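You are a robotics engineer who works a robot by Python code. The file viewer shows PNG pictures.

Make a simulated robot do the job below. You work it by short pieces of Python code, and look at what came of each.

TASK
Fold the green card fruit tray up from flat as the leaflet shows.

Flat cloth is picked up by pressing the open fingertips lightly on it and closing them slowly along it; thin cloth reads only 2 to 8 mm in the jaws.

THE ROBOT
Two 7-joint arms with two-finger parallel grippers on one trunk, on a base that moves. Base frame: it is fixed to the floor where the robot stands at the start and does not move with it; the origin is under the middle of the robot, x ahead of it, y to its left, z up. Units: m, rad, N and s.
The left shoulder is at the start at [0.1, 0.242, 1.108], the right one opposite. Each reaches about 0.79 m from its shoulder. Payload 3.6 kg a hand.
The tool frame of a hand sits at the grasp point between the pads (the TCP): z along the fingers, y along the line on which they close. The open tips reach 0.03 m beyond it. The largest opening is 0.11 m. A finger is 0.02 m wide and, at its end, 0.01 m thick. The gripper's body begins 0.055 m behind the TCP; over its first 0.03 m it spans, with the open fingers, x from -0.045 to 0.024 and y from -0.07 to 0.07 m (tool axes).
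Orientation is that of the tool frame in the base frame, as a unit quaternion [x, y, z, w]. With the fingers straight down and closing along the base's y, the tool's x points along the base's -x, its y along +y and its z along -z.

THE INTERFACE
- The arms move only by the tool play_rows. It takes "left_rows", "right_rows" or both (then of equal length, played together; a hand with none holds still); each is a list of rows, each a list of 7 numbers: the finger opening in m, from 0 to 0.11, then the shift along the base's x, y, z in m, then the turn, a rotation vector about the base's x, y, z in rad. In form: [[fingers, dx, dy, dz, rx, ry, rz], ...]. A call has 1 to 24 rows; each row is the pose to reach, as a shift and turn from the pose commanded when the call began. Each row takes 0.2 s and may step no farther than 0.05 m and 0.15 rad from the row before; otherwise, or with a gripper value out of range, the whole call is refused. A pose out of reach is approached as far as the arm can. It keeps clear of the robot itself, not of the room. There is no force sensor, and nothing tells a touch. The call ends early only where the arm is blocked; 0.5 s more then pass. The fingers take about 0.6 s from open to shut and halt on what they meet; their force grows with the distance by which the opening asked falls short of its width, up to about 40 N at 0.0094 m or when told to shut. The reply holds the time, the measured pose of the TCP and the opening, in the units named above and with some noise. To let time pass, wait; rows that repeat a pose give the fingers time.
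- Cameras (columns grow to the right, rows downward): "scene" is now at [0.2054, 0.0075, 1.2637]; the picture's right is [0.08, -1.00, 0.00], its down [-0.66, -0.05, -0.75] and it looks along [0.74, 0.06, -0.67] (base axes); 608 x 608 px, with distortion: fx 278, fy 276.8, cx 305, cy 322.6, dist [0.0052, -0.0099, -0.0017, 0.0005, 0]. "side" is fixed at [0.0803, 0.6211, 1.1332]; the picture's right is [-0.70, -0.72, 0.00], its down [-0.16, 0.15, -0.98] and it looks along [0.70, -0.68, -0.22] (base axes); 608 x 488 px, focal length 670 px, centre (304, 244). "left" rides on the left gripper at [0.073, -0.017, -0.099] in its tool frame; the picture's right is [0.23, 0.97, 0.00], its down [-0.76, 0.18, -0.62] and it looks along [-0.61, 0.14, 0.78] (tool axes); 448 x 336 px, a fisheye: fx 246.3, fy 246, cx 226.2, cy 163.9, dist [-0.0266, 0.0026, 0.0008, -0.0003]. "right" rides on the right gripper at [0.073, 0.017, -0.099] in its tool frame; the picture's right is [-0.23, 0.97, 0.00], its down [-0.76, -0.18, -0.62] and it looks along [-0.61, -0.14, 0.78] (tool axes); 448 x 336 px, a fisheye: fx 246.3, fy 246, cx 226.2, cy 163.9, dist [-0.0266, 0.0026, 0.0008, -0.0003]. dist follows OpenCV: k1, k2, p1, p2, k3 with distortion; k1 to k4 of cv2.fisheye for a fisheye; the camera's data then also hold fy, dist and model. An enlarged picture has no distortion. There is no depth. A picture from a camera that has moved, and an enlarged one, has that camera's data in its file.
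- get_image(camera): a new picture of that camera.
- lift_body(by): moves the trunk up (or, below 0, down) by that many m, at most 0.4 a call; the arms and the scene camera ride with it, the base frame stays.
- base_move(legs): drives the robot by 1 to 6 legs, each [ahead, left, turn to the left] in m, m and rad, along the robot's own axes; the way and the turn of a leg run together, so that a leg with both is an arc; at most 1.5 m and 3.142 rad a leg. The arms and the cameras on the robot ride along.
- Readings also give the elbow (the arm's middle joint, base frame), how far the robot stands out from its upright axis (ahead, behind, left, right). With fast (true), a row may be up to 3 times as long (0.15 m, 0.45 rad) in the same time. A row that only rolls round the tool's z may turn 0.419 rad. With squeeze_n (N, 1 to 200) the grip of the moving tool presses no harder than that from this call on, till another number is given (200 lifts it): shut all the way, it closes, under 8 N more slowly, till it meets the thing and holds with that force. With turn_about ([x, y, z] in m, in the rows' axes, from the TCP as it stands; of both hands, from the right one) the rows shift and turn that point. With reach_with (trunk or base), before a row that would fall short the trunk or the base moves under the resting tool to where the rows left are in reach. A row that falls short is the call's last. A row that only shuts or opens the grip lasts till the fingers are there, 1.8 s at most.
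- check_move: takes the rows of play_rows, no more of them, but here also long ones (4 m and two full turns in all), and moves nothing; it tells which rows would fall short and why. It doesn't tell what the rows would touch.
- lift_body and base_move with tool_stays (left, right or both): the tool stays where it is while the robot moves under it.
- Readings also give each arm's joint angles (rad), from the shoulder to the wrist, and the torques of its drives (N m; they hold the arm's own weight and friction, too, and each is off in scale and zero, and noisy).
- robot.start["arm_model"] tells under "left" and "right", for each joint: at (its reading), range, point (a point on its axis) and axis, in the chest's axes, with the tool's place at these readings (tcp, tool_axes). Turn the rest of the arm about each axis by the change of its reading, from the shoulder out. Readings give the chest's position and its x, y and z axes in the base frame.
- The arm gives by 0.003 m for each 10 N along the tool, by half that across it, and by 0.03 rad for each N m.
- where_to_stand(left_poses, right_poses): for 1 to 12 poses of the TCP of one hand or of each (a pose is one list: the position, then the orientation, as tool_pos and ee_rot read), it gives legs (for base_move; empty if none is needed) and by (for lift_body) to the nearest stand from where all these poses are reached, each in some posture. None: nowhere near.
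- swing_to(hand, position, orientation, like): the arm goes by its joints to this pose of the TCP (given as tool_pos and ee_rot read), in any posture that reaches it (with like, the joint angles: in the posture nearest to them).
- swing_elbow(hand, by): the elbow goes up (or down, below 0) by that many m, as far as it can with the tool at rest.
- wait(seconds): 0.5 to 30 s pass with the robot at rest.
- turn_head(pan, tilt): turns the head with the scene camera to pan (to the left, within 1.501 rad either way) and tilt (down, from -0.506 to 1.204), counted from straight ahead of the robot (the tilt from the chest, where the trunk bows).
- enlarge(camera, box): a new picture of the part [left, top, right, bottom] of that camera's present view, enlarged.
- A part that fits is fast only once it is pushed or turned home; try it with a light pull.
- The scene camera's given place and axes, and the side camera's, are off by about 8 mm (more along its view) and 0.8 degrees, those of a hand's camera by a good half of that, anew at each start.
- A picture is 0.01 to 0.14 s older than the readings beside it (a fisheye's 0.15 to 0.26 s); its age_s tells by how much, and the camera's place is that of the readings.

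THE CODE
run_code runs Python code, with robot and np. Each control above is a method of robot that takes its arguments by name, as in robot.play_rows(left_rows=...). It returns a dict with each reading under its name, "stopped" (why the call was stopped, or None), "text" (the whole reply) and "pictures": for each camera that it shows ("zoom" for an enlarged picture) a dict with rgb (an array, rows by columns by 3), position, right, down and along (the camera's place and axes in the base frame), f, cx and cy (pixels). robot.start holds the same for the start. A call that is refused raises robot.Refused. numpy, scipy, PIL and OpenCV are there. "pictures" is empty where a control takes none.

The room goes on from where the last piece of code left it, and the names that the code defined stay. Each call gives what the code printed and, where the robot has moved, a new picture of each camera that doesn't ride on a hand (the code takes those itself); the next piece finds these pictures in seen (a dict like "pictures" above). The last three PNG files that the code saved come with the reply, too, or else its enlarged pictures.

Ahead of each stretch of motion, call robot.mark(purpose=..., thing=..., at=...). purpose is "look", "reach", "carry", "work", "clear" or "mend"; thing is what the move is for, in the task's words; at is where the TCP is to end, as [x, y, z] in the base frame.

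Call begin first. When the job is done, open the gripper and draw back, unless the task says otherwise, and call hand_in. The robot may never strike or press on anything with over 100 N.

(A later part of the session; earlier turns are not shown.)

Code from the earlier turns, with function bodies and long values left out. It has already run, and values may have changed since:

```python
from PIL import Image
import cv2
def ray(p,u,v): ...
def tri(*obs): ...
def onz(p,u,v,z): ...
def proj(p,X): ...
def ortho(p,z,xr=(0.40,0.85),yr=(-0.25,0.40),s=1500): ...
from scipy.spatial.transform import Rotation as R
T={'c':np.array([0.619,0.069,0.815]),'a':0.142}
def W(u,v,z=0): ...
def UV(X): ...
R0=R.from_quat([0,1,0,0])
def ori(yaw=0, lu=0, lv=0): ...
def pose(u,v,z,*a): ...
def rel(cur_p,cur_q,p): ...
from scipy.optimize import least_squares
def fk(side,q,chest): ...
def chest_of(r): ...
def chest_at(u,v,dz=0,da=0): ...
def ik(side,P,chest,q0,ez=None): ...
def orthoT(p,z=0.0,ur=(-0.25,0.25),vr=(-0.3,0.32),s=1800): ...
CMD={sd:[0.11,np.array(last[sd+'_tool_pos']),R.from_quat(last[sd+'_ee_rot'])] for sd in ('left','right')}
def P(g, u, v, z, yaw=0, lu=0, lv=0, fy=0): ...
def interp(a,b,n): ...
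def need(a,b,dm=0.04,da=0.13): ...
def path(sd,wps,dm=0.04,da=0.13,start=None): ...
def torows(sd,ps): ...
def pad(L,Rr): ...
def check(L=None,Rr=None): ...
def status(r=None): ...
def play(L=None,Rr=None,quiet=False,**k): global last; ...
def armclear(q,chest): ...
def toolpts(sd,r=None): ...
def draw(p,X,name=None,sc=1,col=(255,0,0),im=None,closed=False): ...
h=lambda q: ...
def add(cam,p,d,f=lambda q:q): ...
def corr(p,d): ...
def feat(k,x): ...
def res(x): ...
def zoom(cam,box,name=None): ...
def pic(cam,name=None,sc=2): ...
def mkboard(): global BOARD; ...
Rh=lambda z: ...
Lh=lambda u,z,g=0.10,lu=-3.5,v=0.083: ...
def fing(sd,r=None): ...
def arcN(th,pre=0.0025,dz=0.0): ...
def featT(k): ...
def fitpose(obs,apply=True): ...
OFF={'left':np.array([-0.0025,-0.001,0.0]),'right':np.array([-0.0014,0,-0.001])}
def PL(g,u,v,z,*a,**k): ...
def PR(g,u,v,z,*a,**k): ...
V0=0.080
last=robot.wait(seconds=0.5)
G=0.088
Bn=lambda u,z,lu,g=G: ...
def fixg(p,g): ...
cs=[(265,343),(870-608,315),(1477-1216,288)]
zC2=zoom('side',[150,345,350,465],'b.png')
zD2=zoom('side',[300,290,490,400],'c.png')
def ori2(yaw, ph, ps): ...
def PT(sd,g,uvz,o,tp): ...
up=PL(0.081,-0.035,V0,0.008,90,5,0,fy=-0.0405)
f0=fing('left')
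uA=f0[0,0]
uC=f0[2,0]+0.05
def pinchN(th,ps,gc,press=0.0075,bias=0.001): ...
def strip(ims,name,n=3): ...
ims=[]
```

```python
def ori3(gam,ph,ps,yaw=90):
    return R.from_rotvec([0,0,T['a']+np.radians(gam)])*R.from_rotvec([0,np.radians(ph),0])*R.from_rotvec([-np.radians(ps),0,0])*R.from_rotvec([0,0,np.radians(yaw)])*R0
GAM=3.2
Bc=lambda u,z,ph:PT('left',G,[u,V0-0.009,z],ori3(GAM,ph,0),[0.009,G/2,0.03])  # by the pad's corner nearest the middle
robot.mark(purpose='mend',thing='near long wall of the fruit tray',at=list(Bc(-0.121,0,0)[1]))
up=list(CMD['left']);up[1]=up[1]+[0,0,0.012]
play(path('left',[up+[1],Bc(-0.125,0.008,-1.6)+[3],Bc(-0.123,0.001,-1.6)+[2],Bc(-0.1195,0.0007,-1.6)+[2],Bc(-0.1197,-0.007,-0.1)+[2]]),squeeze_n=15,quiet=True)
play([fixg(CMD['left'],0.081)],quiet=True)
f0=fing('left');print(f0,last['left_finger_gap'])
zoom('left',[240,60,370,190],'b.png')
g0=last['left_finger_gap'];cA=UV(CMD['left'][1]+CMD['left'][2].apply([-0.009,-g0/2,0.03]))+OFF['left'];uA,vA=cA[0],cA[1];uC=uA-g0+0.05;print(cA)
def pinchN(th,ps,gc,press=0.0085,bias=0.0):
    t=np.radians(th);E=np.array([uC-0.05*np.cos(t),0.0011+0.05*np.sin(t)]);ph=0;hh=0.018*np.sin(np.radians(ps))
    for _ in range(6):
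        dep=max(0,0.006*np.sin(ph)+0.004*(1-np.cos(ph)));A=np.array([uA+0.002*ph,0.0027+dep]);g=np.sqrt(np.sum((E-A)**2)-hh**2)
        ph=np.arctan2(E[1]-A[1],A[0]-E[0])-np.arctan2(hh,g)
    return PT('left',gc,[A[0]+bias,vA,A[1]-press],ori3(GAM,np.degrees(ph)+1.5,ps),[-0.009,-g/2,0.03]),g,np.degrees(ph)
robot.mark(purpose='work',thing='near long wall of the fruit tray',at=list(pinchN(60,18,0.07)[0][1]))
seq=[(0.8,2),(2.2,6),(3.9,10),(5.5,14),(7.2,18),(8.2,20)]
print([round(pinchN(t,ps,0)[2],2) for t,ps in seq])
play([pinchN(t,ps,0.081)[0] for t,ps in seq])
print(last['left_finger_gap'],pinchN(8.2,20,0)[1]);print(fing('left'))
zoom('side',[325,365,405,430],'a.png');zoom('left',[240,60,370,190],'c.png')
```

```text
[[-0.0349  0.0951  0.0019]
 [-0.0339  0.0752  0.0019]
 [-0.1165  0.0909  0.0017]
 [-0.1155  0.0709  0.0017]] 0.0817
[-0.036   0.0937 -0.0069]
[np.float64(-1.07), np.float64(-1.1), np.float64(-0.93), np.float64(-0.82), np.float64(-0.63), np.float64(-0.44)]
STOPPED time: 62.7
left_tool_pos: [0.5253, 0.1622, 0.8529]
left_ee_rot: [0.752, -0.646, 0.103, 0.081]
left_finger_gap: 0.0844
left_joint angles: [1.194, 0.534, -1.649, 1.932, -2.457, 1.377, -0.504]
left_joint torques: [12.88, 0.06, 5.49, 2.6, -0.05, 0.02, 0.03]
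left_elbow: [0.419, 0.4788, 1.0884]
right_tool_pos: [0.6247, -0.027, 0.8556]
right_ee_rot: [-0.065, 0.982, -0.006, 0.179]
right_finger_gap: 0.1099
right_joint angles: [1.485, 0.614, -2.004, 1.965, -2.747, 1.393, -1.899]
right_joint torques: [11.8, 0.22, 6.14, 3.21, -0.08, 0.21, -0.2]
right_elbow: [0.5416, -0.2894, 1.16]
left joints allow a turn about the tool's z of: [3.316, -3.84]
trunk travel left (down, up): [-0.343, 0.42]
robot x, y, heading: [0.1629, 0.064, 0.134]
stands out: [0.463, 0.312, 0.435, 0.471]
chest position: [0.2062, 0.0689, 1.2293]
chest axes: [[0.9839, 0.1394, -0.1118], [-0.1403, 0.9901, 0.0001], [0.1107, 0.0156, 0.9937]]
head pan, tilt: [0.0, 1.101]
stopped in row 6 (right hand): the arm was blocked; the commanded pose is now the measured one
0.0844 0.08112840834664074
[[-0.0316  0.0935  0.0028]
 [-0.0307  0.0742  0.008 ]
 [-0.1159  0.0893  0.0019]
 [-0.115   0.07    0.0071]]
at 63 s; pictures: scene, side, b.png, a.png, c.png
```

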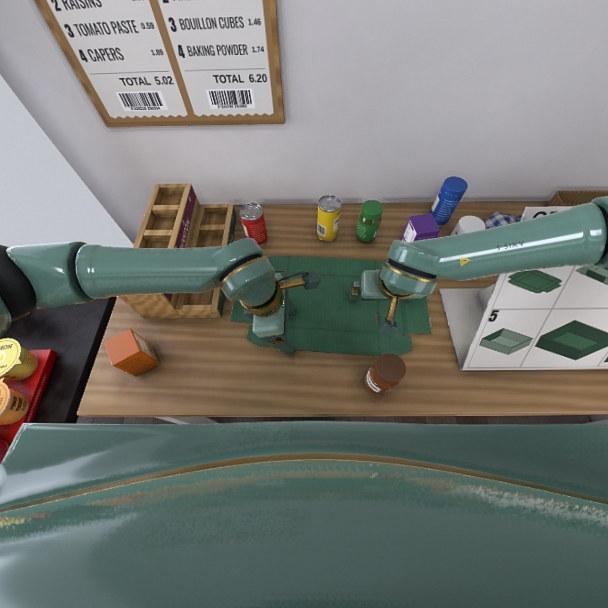

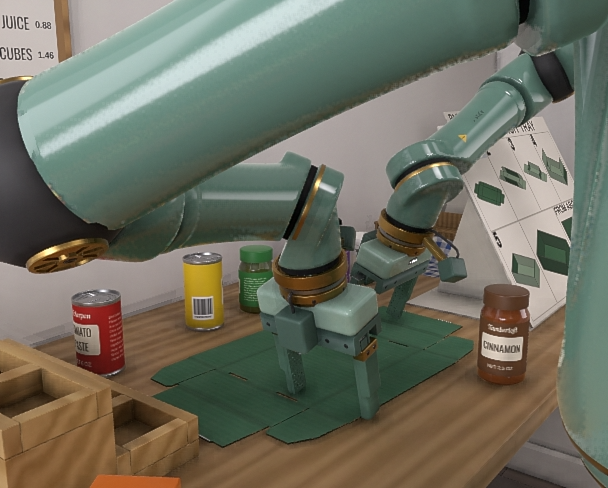

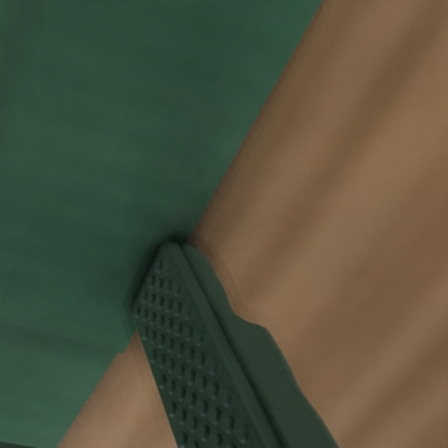

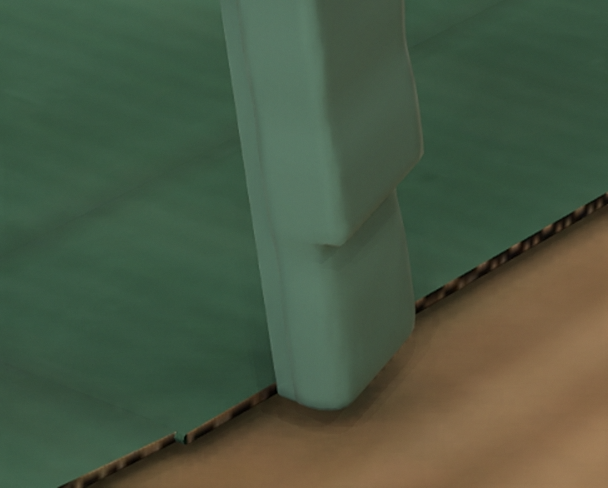

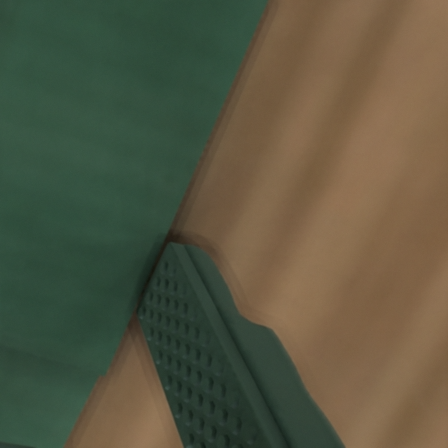

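```python
status()
zC2=zoom('side',[140,345,340,465],'a.png');zD2=zoom('side',[300,290,490,400],'b.png')
z=zoom('scene',[180,180,520,420]);Image.fromarray(orthoT(z,0.003)).save('c.png')
```

```text
left tip [-0.0733  0.0818  0.0049] err mm [0. 0. 0.] rot [0. 0. 0.] gap 0.0844 elb [-0.15  0.42  0.27] 
   q [1.194, 0.534, -1.649, 1.932, -2.457, 1.377, -0.504] tq [12.88, 0.06, 5.49, 2.6, -0.05, 0.02, 0.03]
right tip [ 0.0159 -0.1097  0.0085] err mm [0.6 0.  5.5] rot [ 0.034 -0.004 -0.005] gap 0.1099 elb [-0.1  -0.36  0.34] 
   q [1.485, 0.614, -2.004, 1.965, -2.747, 1.393, -1.899] tq [11.8, 0.22, 6.14, 3.21, -0.08, 0.21, -0.2]
at 63 s; pictures: a.png, b.png, c.png
```

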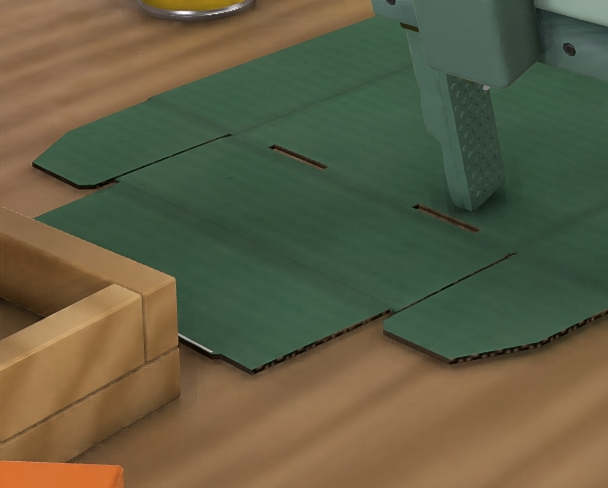

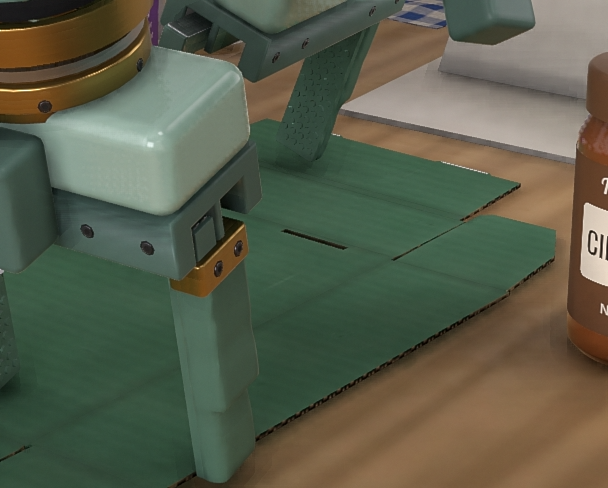

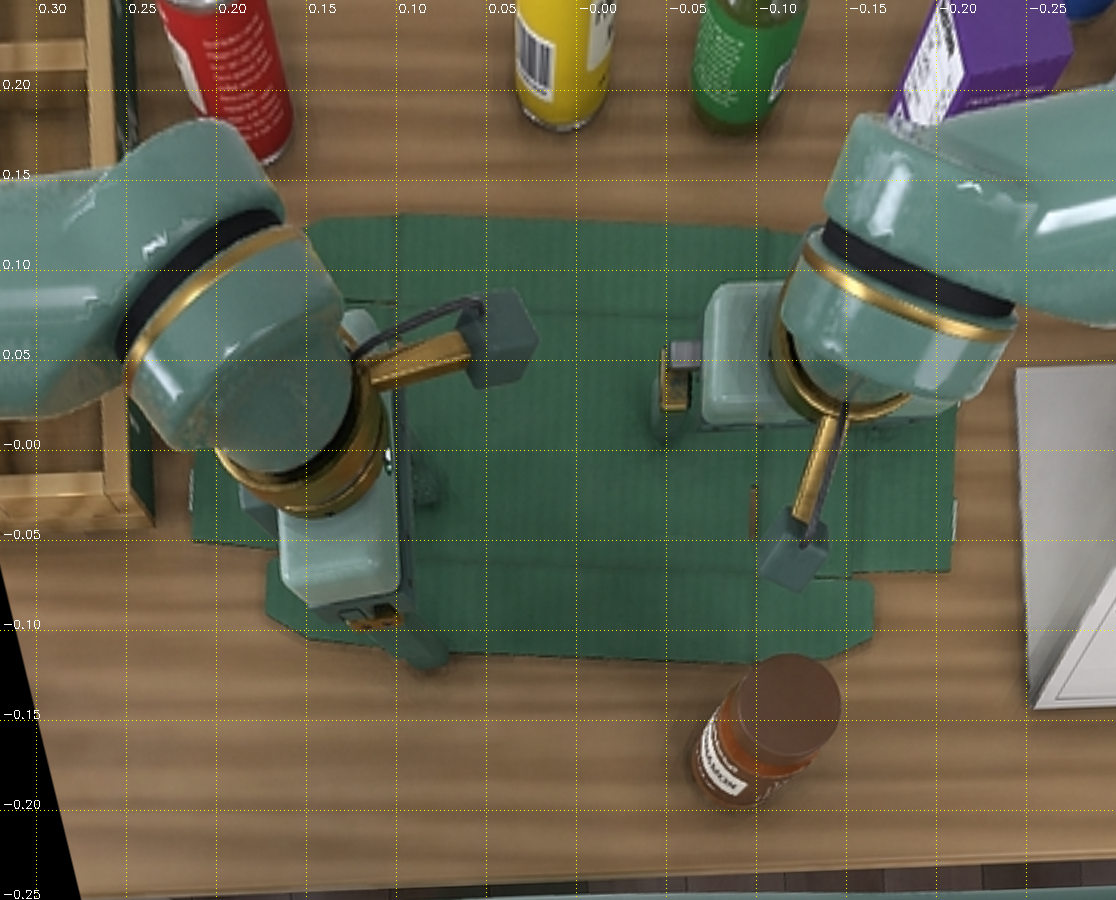

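```python
fitpose([(zC2,dict(sLn=(446,218),sLf=(298,157),nLn=(514,254),nLf=(231,135),cLn=(253,371),wLf=(148,99))),(zD2,dict(sRn=(315,239),nRn=(393,260),cRn=(520,183),wRn=(509,291)))])
def resync():
    for sd in ('left','right'):CMD[sd]=[CMD[sd][0],np.array(last[sd+'_tool_pos']),R.from_quat(last[sd+'_ee_rot'])]
resync();OFF['left']=np.zeros(3);OFF['right']=np.zeros(3)
print(fing('left'),fing('right'))
GAM=2.6
robot.mark(purpose='mend',thing='near long wall of the fruit tray',at=list(Bc(-0.121,0,0)[1]))
up=list(CMD['left']);up[1]=up[1]+[0,0,0.004];up[0]=G
rp=list(CMD['right']);rp[1]=rp[1]-[0,0,0.0055]
play(path('left',[up+[1],Bc(-0.126,0.006,-1.6)+[3]]),path('right',[rp+[2]]),squeeze_n=8)
print(fing('left'))
```

```text
shift [ 0.0059 -0.0004  0.    ] turn deg -2.2635967389294853 res mm [ 0.2  0.1 -0.   0.1  0.4 -0.7 -0.1 -0.2 -0.1  0.   0.3  0.  -0.3  0.1
 -0.  -0.4 -0.1  0.2 -0.1  1.2]
[[-0.0412  0.0923  0.0028]
 [-0.0395  0.0731  0.008 ]
 [-0.1252  0.0848  0.0019]
 [-0.1236  0.0656  0.0071]] [[ 0.027  -0.1629  0.014 ]
 [ 0.0083 -0.1643  0.0069]
 [ 0.0202 -0.0533  0.0101]
 [ 0.0015 -0.0547  0.0031]]
left tip [-0.0829  0.0824  0.0064] err mm [-0.3  0.4 -0.8] rot [0.001 0.005 0.003] gap 0.0877 elb [-0.13  0.36  0.3 ] 
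   q [1.33, 0.354, -1.78, 1.855, -2.499, 1.625, -0.499] tq [13.87, -0.69, 6.34, 2.78, 0.06, -0.07, -0.07]
right tip [ 0.0129 -0.107   0.0069] err mm [-1.4  1.5  3.9] rot [ 0.01  -0.001 -0.   ] gap 0.1097 elb [-0.1  -0.36  0.34] 
   q [1.478, 0.621, -2.002, 1.967, -2.756, 1.379, -1.892] tq [8.15, 0.54, 3.95, 2.7, 0.3, 0.25, -0.37]
[[-0.0396  0.0945  0.0074]
 [-0.0386  0.0745  0.0074]
 [-0.1272  0.0903  0.0054]
 [-0.1262  0.0703  0.0054]]
at 64 s; pictures: scene, side
```

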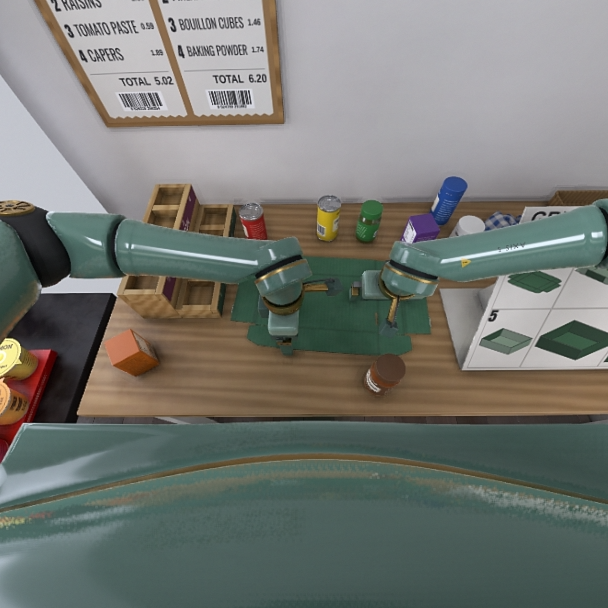

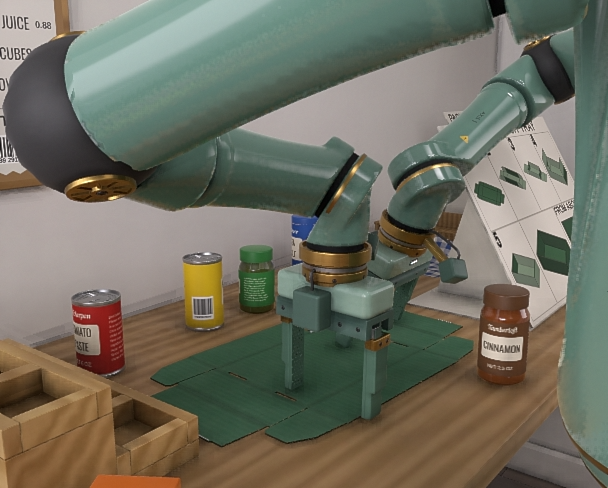

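```python
play(path('left',[Bc(-0.1245,0.0012,-2.0)+[2],Bc(-0.1185,0.0010,-2.0)+[3],Bc(-0.119,-0.0035,-0.2)+[2]]))
print(fing('left'))
zoom('left',[240,60,370,190],'b.png');zoom('side',[330,380,400,435],'a.png')
```

```text
left tip [-0.0771  0.0823  0.0036] err mm [-1.8  0.2  6.9] rot [ 0.003 -0.005 -0.002] gap 0.0881 elb [-0.14  0.36  0.3 ] 
   q [1.325, 0.344, -1.778, 1.808, -2.473, 1.611, -0.534] tq [10.73, -0.11, 3.56, -1.06, -1.1, -1.06, 0.24]
right tip [ 0.0129 -0.107   0.0071] err mm [-1.7  1.5  4. ] rot [ 0.011 -0.01   0.   ] gap 0.1098 elb [-0.1  -0.36  0.34] 
   q [1.477, 0.618, -2.002, 1.962, -2.759, 1.381, -1.888] tq [7.62, -0.46, 3.57, 3.43, 0.53, 0.44, -0.38]
[[-0.0336  0.0942  0.004 ]
 [-0.0327  0.0742  0.004 ]
 [-0.1216  0.0904  0.0032]
 [-0.1207  0.0704  0.0032]]
at 66 s; pictures: scene, side, b.png, a.png
```

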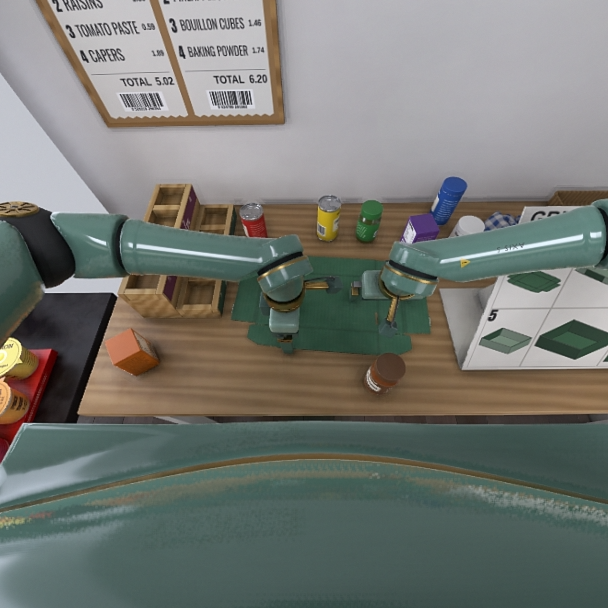

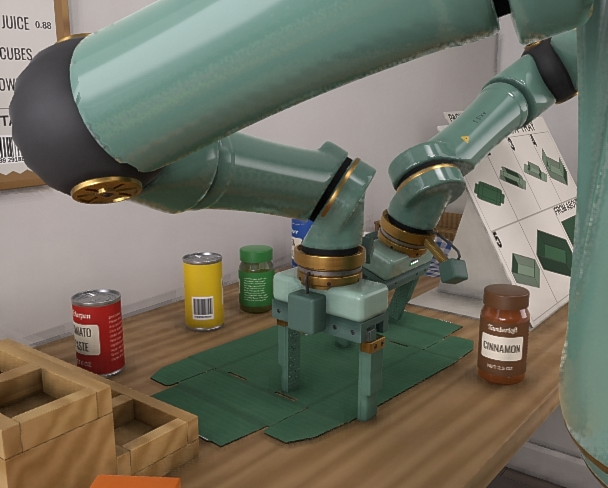

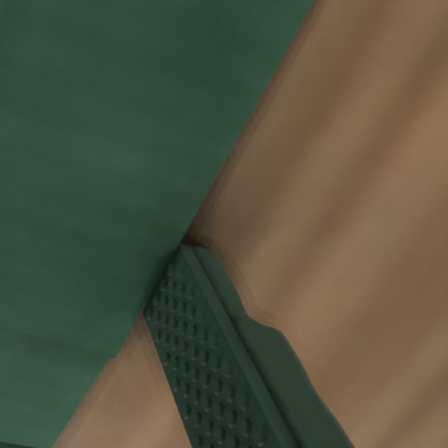

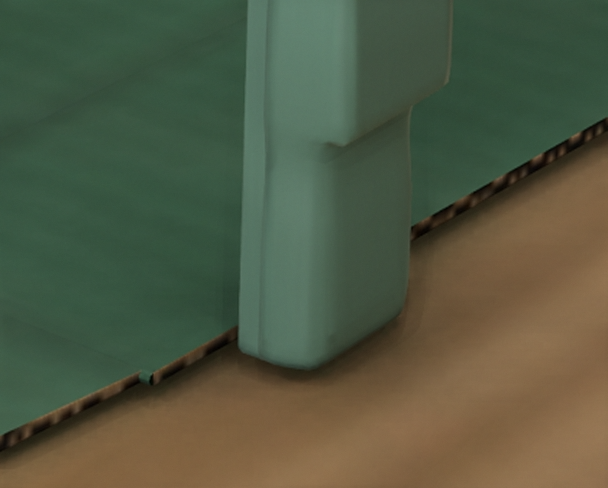

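```python
play([fixg(CMD['left'],0.083)],quiet=True,squeeze_n=8)
g0=last['left_finger_gap'];print(g0,fing('left'))
if g0>0.0865:
    cA=UV(CMD['left'][1]+CMD['left'][2].apply([-0.009,-g0/2,0.03]));uA,vA=cA[0],cA[1];uC=uA-g0+0.05;print(cA)
    def pinchN(th,ps,gc,press=0.0052,bias=0.0,dph=0.8):
        t=np.radians(th);E=np.array([uC-0.05*np.cos(t),0.0011+0.05*np.sin(t)]);ph=0;hh=0.018*np.sin(np.radians(ps))
        for _ in range(6):
            dep=max(0,0.006*np.sin(ph)+0.004*(1-np.cos(ph)));A=np.array([uA+0.002*ph,0.0027+dep]);g=np.sqrt(np.sum((E-A)**2)-hh**2)
            ph=np.arctan2(E[1]-A[1],A[0]-E[0])-np.arctan2(hh,g)
        return PT('left',gc,[A[0]+bias,vA,A[1]-press],ori3(GAM,np.degrees(ph)+dph,ps),[-0.009,-g/2,0.03]),g,np.degrees(ph)
    robot.mark(purpose='work',thing='near long wall of the fruit tray',at=list(pinchN(60,18,0.07)[0][1]))
    seq=[(0.8,2),(2.2,6),(3.9,10),(5.5,14),(6.8,17)]
    play([pinchN(t,ps,0.083)[0] for t,ps in seq])
    print(last['left_finger_gap'],pinchN(6.8,17,0)[1]);print(fing('left'))
zoom('side',[320,370,400,435],'a.png');zoom('left',[240,60,370,190],'c.png')
```

```text
0.088 [[-0.0334  0.0942  0.004 ]
 [-0.0325  0.0743  0.0039]
 [-0.1213  0.0904  0.0029]
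 [-0.1204  0.0704  0.0028]]
[-0.0319  0.093  -0.0032]
left tip [-0.0776  0.0835  0.0048] err mm [-2.8  1.2  4.5] rot [-0.002 -0.016  0.007] gap 0.0875 elb [-0.17  0.42  0.27] 
   q [1.182, 0.56, -1.632, 1.911, -2.403, 1.319, -0.578] tq [10.17, 1.87, 3.59, -0.53, -0.55, 0.03, -0.03]
right tip [ 0.0128 -0.1072  0.0071] err mm [-1.6  1.4  4. ] rot [ 0.009 -0.006 -0.004] gap 0.1098 elb [-0.1  -0.36  0.34] 
   q [1.477, 0.62, -2.002, 1.963, -2.759, 1.381, -1.888] tq [8.31, 0.35, 3.47, 3.3, 0.5, 0.4, -0.44]
0.0875 0.08757520698037892
[[-0.0344  0.0954  0.0024]
 [-0.0335  0.0763  0.0084]
 [-0.1218  0.0908  0.0013]
 [-0.1208  0.0717  0.0073]]
at 72 s; pictures: scene, side, a.png, c.png
```

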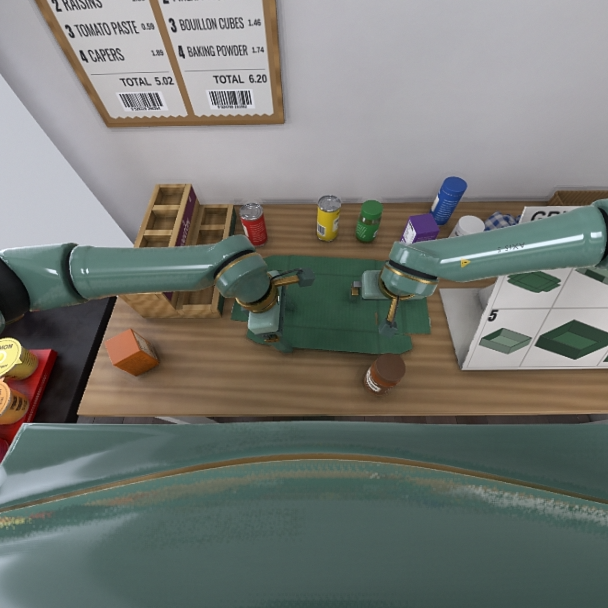

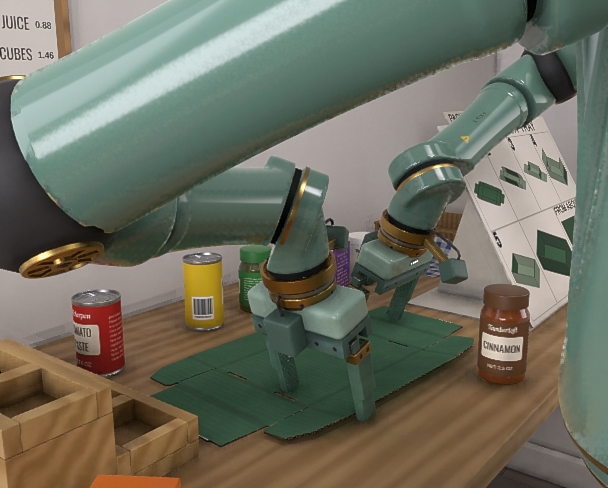

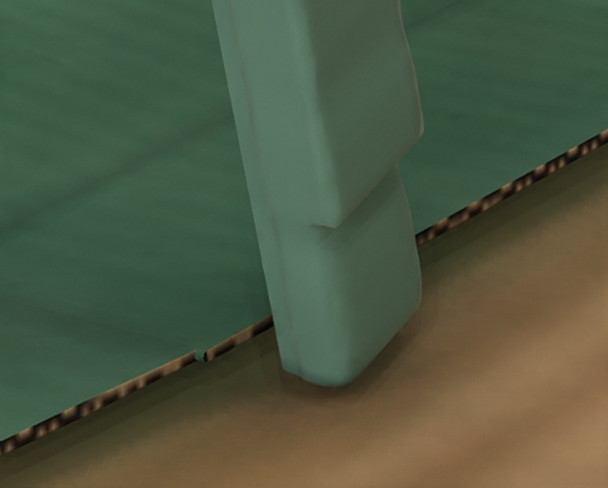

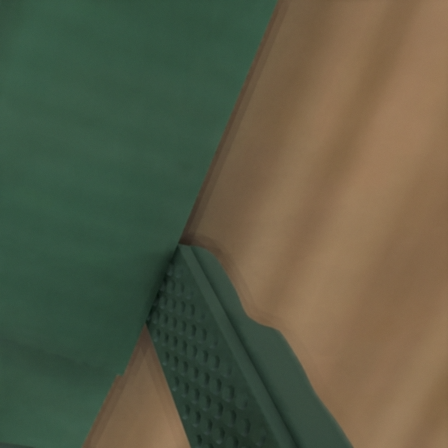

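```python
ims=[]
for k,(ths,gc) in enumerate([((8.5,11),0.083),((13,16),0.083),((20,25),0.079)]):
    ok=play([pinchN(t,18,gc,press=0.007,dph=1.1,bias=0.0004)[0] for t in ths],quiet=True,squeeze_n=13)
    ims.append(zoom('side',[315,355,405,430])['rgb'])
    print(last['time'],ths,last['left_finger_gap'],round(pinchN(ths[-1],18,0)[1],4),fing('left')[[0,2]][:,[0,2]].ravel(),last['left_joint torques'])
    if not ok or last['left_finger_gap']<pinchN(ths[-1],18,0)[1]-0.0025:break
strip(ims,'a.png')
```

```text
73.0 (8.5, 11) 0.0872 0.0873 [-0.0333  0.0027 -0.1204  0.0049] [10.16, 1.59, 2.78, -0.71, -0.91, -0.19, -0.05]
73.7 (13, 16) 0.0869 0.0868 [-0.0327  0.0026 -0.1193  0.009 ] [10.97, 1.16, 3.4, -0.96, -1.14, -0.59, 0.12]
74.6 (20, 25) 0.0852 0.0855 [-0.034   0.0026 -0.118   0.0164] [10.27, 1.24, 3.16, -0.65, -1.26, -0.98, 0.07]
at 75 s; pictures: scene, side, a.png
```

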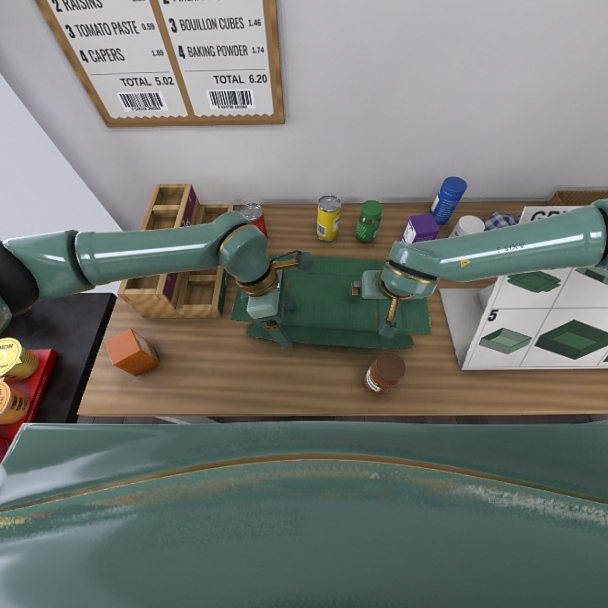

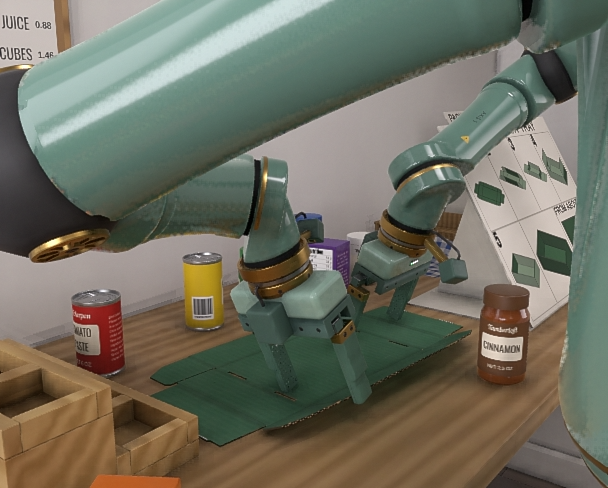

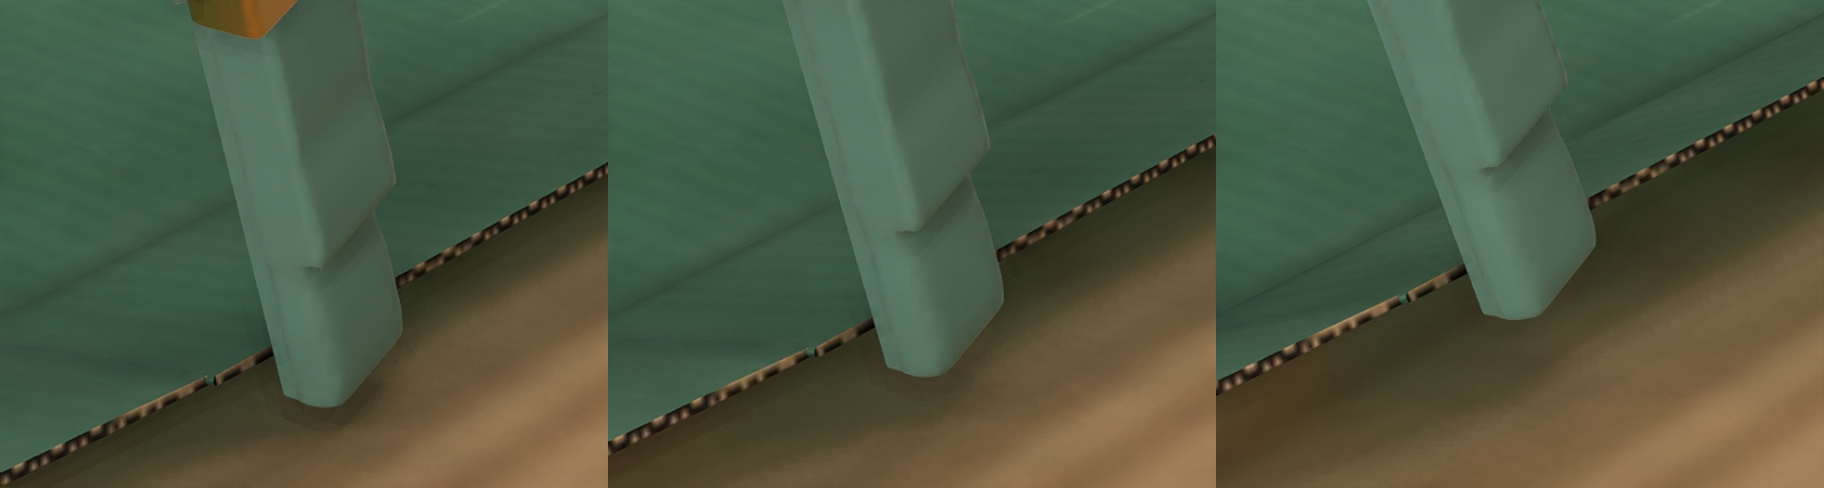

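```python
seq=[(32,0.079),(40,0.075),(47,0.072),(54,0.0685),(61,0.065)]
print([(round(pinchN(t,18,0)[1],4),round(pinchN(t,18,0)[2],1)) for t,_ in seq])
L=[pinchN(t,18,gc,press=0.007,dph=1.1,bias=0.0002)[0] for t,gc in seq]
check(L);play(L)
zoom('side',[250,320,430,460],'a.png');pic('left','b.png')
```

```text
[(np.float64(0.084), np.float64(12.4)), (np.float64(0.0819), np.float64(16.6)), (np.float64(0.0796), np.float64(20.2)), (np.float64(0.077), np.float64(23.8)), (np.float64(0.074), np.float64(27.3))]
check: every row is in reach
left tip [-0.0627  0.0823  0.0267] err mm [-0.9 -0.7  7.5] rot [-0.003  0.01  -0.003] gap 0.0714 elb [-0.14  0.37  0.29] 
   q [1.257, 0.393, -1.578, 1.396, -1.815, 1.627, -1.1] tq [10.65, 0.58, 2.31, -1.28, -2.26, -2.16, -0.01]
right tip [ 0.0129 -0.1073  0.0071] err mm [-1.6  1.3  4. ] rot [ 0.009 -0.008 -0.002] gap 0.1098 elb [-0.1  -0.37  0.34] 
   q [1.477, 0.618, -2.002, 1.963, -2.759, 1.381, -1.887] tq [8.1, -0.08, 3.63, 3.46, 0.59, 0.29, -0.43]
at 77 s; pictures: scene, side, a.png, b.png
```

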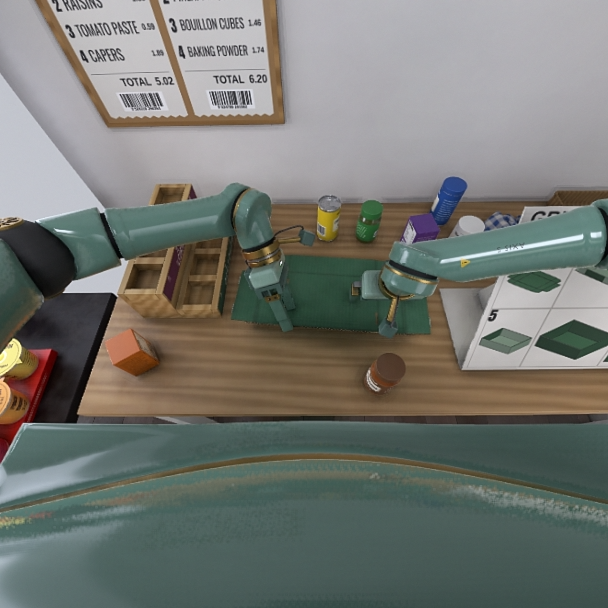

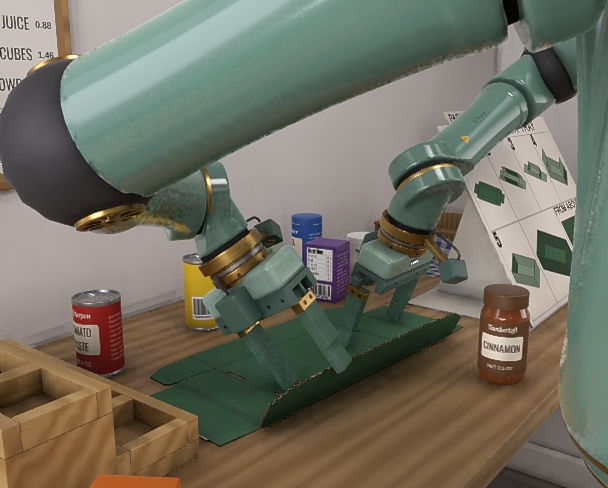

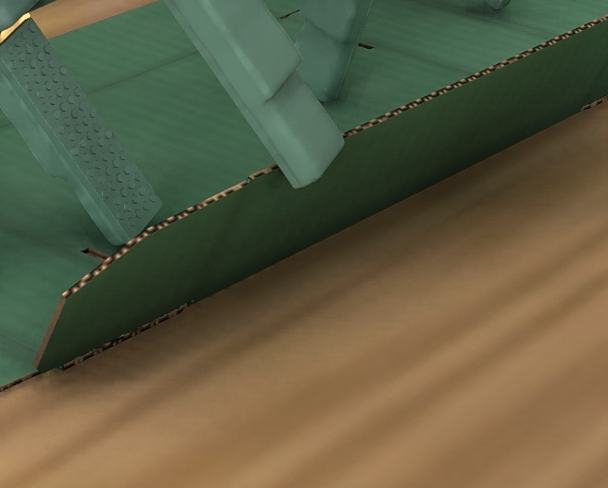

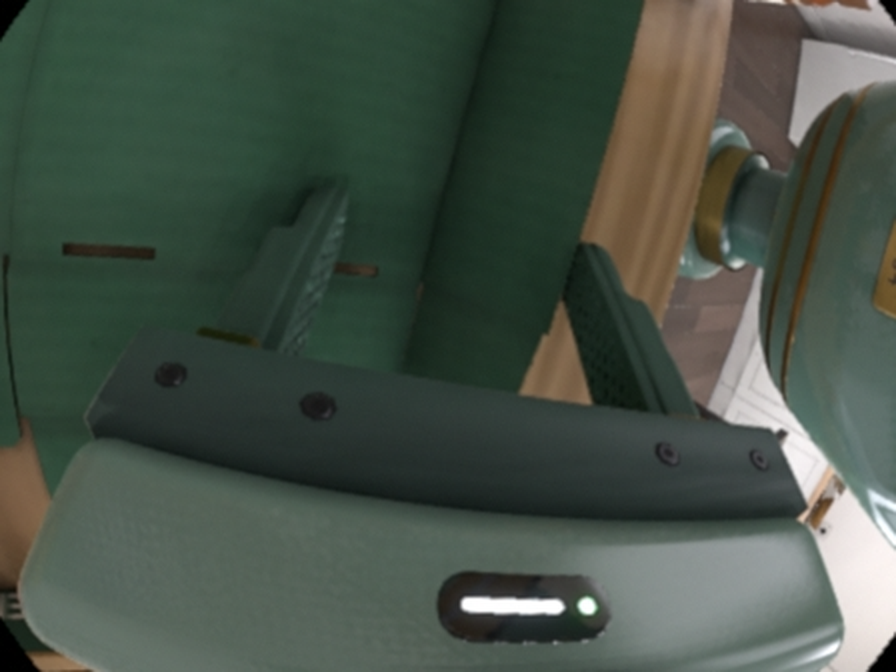

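```python
f0=fing('left');print(f0)
g=0.072;vB=f0[2,1]-0.001
Bl=lambda u,z,ph,ps=18,gam=0,g=g:PT('left',g,[u,vB,z],ori3(gam,ph,ps),[-0.009,g/2,0.03])
u0,z0=f0[2,0],f0[2,2]
L=[Bl(u0+0.001,z0,21,gam=2),Bl(u0+0.003,z0-0.0005,14,gam=1.5),Bl(u0+0.006,z0-0.001,7,gam=1),Bl(-0.082,0.037,1),Bl(-0.076,0.035,0),Bl(-0.069,0.033,0),Bl(-0.0635,0.033,0)]
rp=list(CMD['right']);rp[1]=rp[1]-[0,0,0.002]
check(L,[rp]);play(L,[rp],squeeze_n=200)
print(fing('left'))
zoom('side',[230,310,430,470],'a.png')
play([Bl(-0.075,0.033,0),Bl(-0.087,0.033,0)],quiet=True)
zs=zoom('side',[230,310,430,470],'b.png');zl=pic('left','c.png')
```

```text
[[-0.0334  0.0931  0.0066]
 [-0.0296  0.0742  0.0121]
 [-0.0958  0.0905  0.0413]
 [-0.092   0.0716  0.0467]]
check: every row is in reach
left tip [-0.0285  0.081   0.0357] err mm [-0.9 -0.1 -0. ] rot [0.004 0.005 0.001] gap 0.0725 elb [-0.16  0.41  0.3 ] 
   q [1.29, 0.51, -1.602, 1.758, -2.204, 1.34, -0.778] tq [15.13, -0.69, 6.66, 2.89, 0.15, -0.18, -0.05]
right tip [ 0.0133 -0.1069  0.0065] err mm [-1.1  1.3  5.4] rot [ 0.02  -0.003  0.004] gap 0.1095 elb [-0.1  -0.37  0.34] 
   q [1.473, 0.627, -1.998, 1.965, -2.752, 1.367, -1.892] tq [7.03, 0.4, 2.92, 2.08, 0.35, 0.4, -0.38]
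[[ 0.0077  0.0905  0.0325]
 [ 0.0078  0.0715  0.0386]
 [-0.0648  0.0904  0.0328]
 [-0.0647  0.0714  0.0389]]
at 80 s; pictures: scene, side, a.png, b.png, c.png
```

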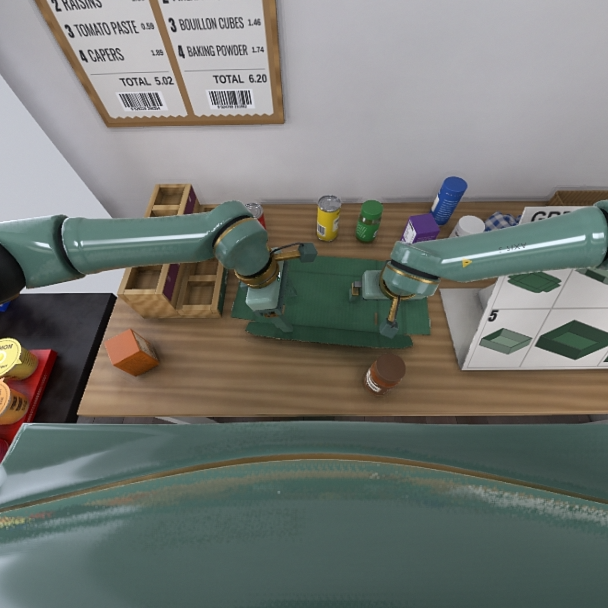

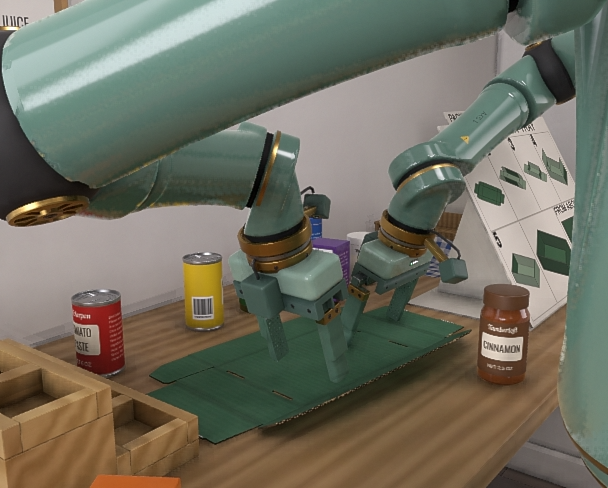

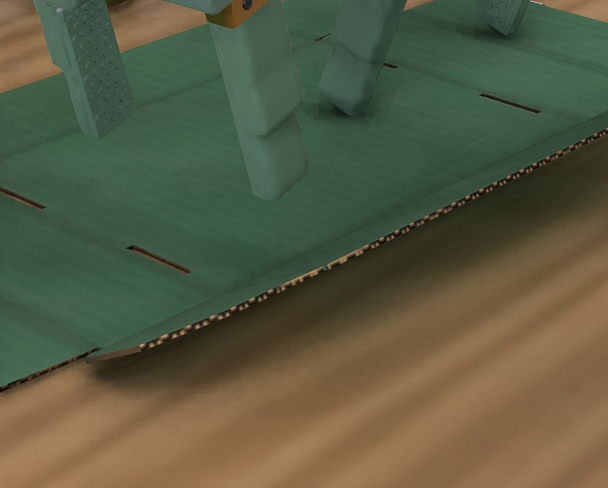

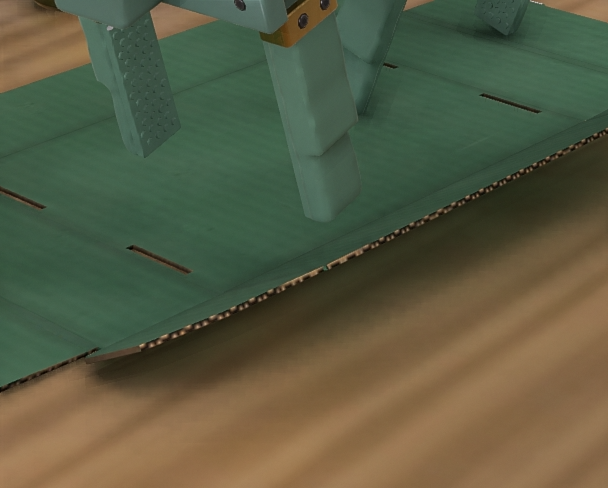

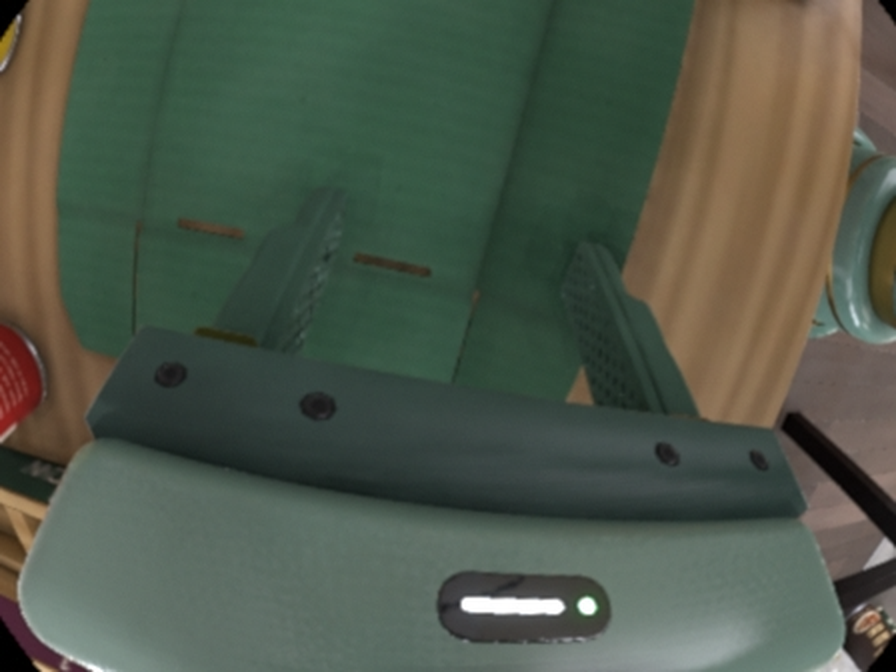

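```python
fitpose([(zs,dict(sLn=(159,259),sRn=(510,103))),(zl,dict(sLn=h((392,265)),sLf=h((211,228)),nLf=h((137,228))))])
def wallpt(side,th,r,v,t=0.0): # point on a long wall; side -1 near, +1 far
    a=np.radians(th);return W(side*(0.0711+r*np.cos(a)+t*np.sin(a)),v,0.0025+r*np.sin(a)-t*np.cos(a))
def fitang(fn,obs,x0=45):
    o=least_squares(lambda a:np.concatenate([(proj(p,fn(a[0],*k))[0]-q)/p['f']*np.linalg.norm(fn(a[0],*k)-p['position'])*1000 for p,k,q in obs]),[x0]);print('angle',o.x,'res',np.round(o.fun,1));return o.x[0]
fitang(lambda th,r,v:wallpt(-1,th,r,v),[(zs,(0.05,0.1023),(327,265))])
```

```text
shift [ 0.0032 -0.0013  0.    ] turn deg -1.3872793381906483 res mm [ 0.9 -0.2  0.1 -0.4  0.2  0.6 -1.2  1.2  0.2 -0.9]
angle [29.7478] res [ 1.1 -0.4]
at 80 s; pictures: none, as the robot has not moved
```

```python
vB=0.088
def arcB(th,ov,ph): 
    t=np.radians(th);ue=-0.0711-0.05*np.cos(t)-0.0016*np.sin(t);ze=0.0025+0.05*np.sin(t)-0.0016*np.cos(t);p=np.radians(ph)
    return Bl(ue-ov*np.sin(p),ze-ov*np.cos(p),ph)
def over(th,z=0.031,ph=0): return Bl(-0.0711-0.0016+(z-0.0025)*np.tan(np.radians(th-90)),z,ph)
robot.mark(purpose='work',thing='near long wall of the fruit tray',at=list(over(126)[1]))
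L=path('left',[Bl(-0.122,0.036,-6)+[2],Bl(-0.123,0.020,-12)+[1],Bl(-0.115,0.007,-15)+[1]])+[arcB(31,0.020,-15),arcB(40,0.0195,-15),arcB(50,0.019,-13),arcB(62,0.019,-10),arcB(75,0.02,-6),arcB(90,0.021,-2),over(104),over(116),over(126)]
check(L);play(L)
zs0=zoom('side',[230,310,430,470],'a.png')
play([over(110),over(90),over(78)],quiet=True)
zs=zoom('side',[230,310,430,470],'b.png');zl=pic('left','c.png')
```

```text
check: every row is in reach
left tip [-0.0178  0.0803  0.0358] err mm [-1.6  0.8  2. ] rot [0.    0.011 0.   ] gap 0.0727 elb [-0.16  0.39  0.3 ] 
   q [1.311, 0.478, -1.607, 1.672, -2.142, 1.328, -0.86] tq [16.24, 0.31, 7.38, 1.96, -0.4, -0.73, 0.01]
right tip [ 0.0135 -0.1054  0.0078] err mm [-0.3  1.2  6.7] rot [ 0.023 -0.005 -0.002] gap 0.1096 elb [-0.09 -0.37  0.34] 
   q [1.473, 0.627, -1.997, 1.967, -2.758, 1.367, -1.887] tq [6.42, -0.05, 2.25, 1.99, 0.53, 0.62, -0.44]
at 84 s; pictures: scene, side, a.png, b.png, c.png
```

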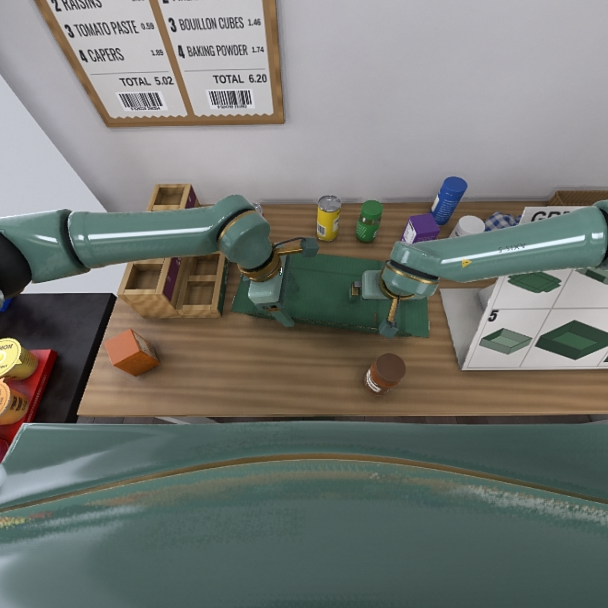

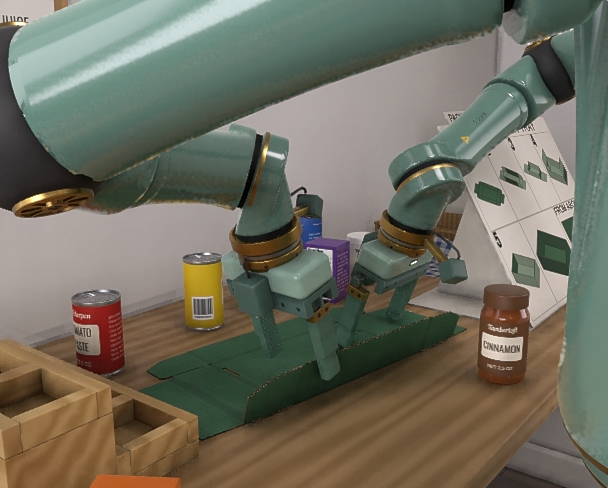

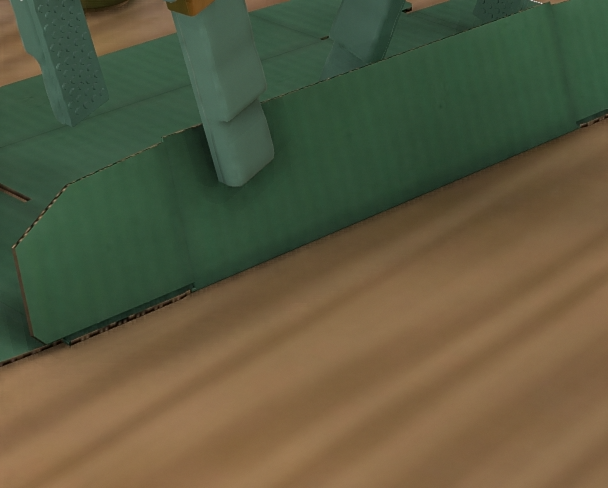

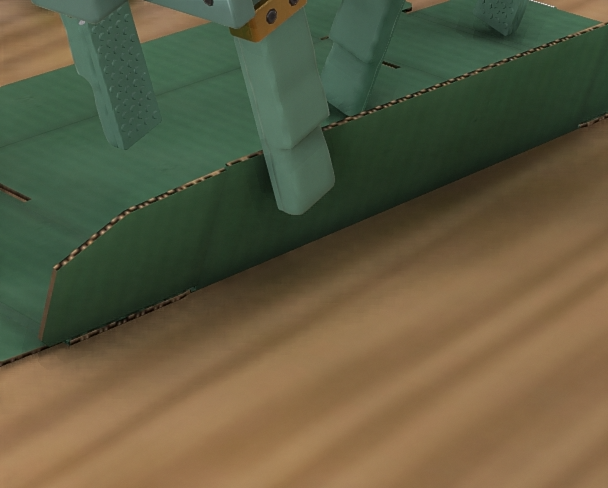

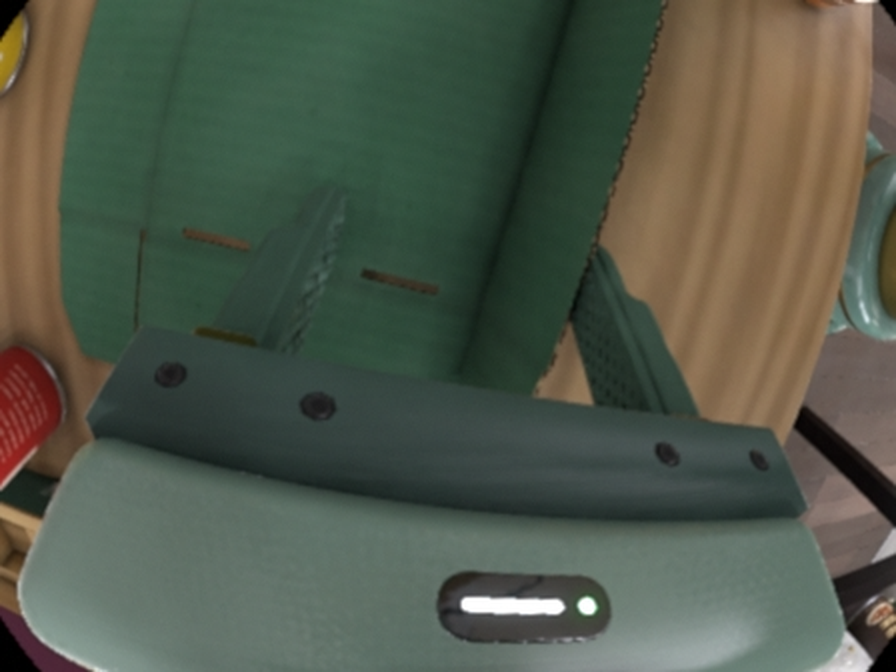

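```python
fitpose([(zs,dict(sRf=(364,59))if 0 else {}),(zl,dict(sLn=h((400,282)),sLf=h((216,239)),nLf=h((143,230)))),(zs,{(-0.0711,0.1032,0.0005):(195,291),(-0.0711,-0.1032,0.0005):(578,128),(-0.072,0.156,0.002):(68,343)})])
fitang(lambda th,r,v:wallpt(-1,th,r,v),[(zs,(0.05,0.1023),(228,164))],80)
fitang(lambda th,r,v:wallpt(-1,th,r,v),[(zs0,(0.05,0.1023),(163,137))],110)
print(fing('left'),T)
z=zoom('scene',[180,180,520,420]);Image.fromarray(orthoT(z,0.003)).save('c.png')
```

```text
shift [0.0034 0.0005 0.    ] turn deg -3.311641611133415 res mm [-1.3  0.7 -2.1  0.6 -1.6  0.8  0.9  0.9  1.6  1.2  2.1  0.1]
angle [74.1447] res [-0.1  0.1]
angle [110.5151] res [0.1 1.3]
[[-0.016   0.088   0.03  ]
 [-0.0149  0.069   0.0362]
 [-0.0883  0.0838  0.0302]
 [-0.0871  0.0648  0.0364]] {'c': array([0.6207, 0.0806, 0.819 ]), 'a': np.float64(-0.018120843343974822)}
at 84 s; pictures: c.png
```

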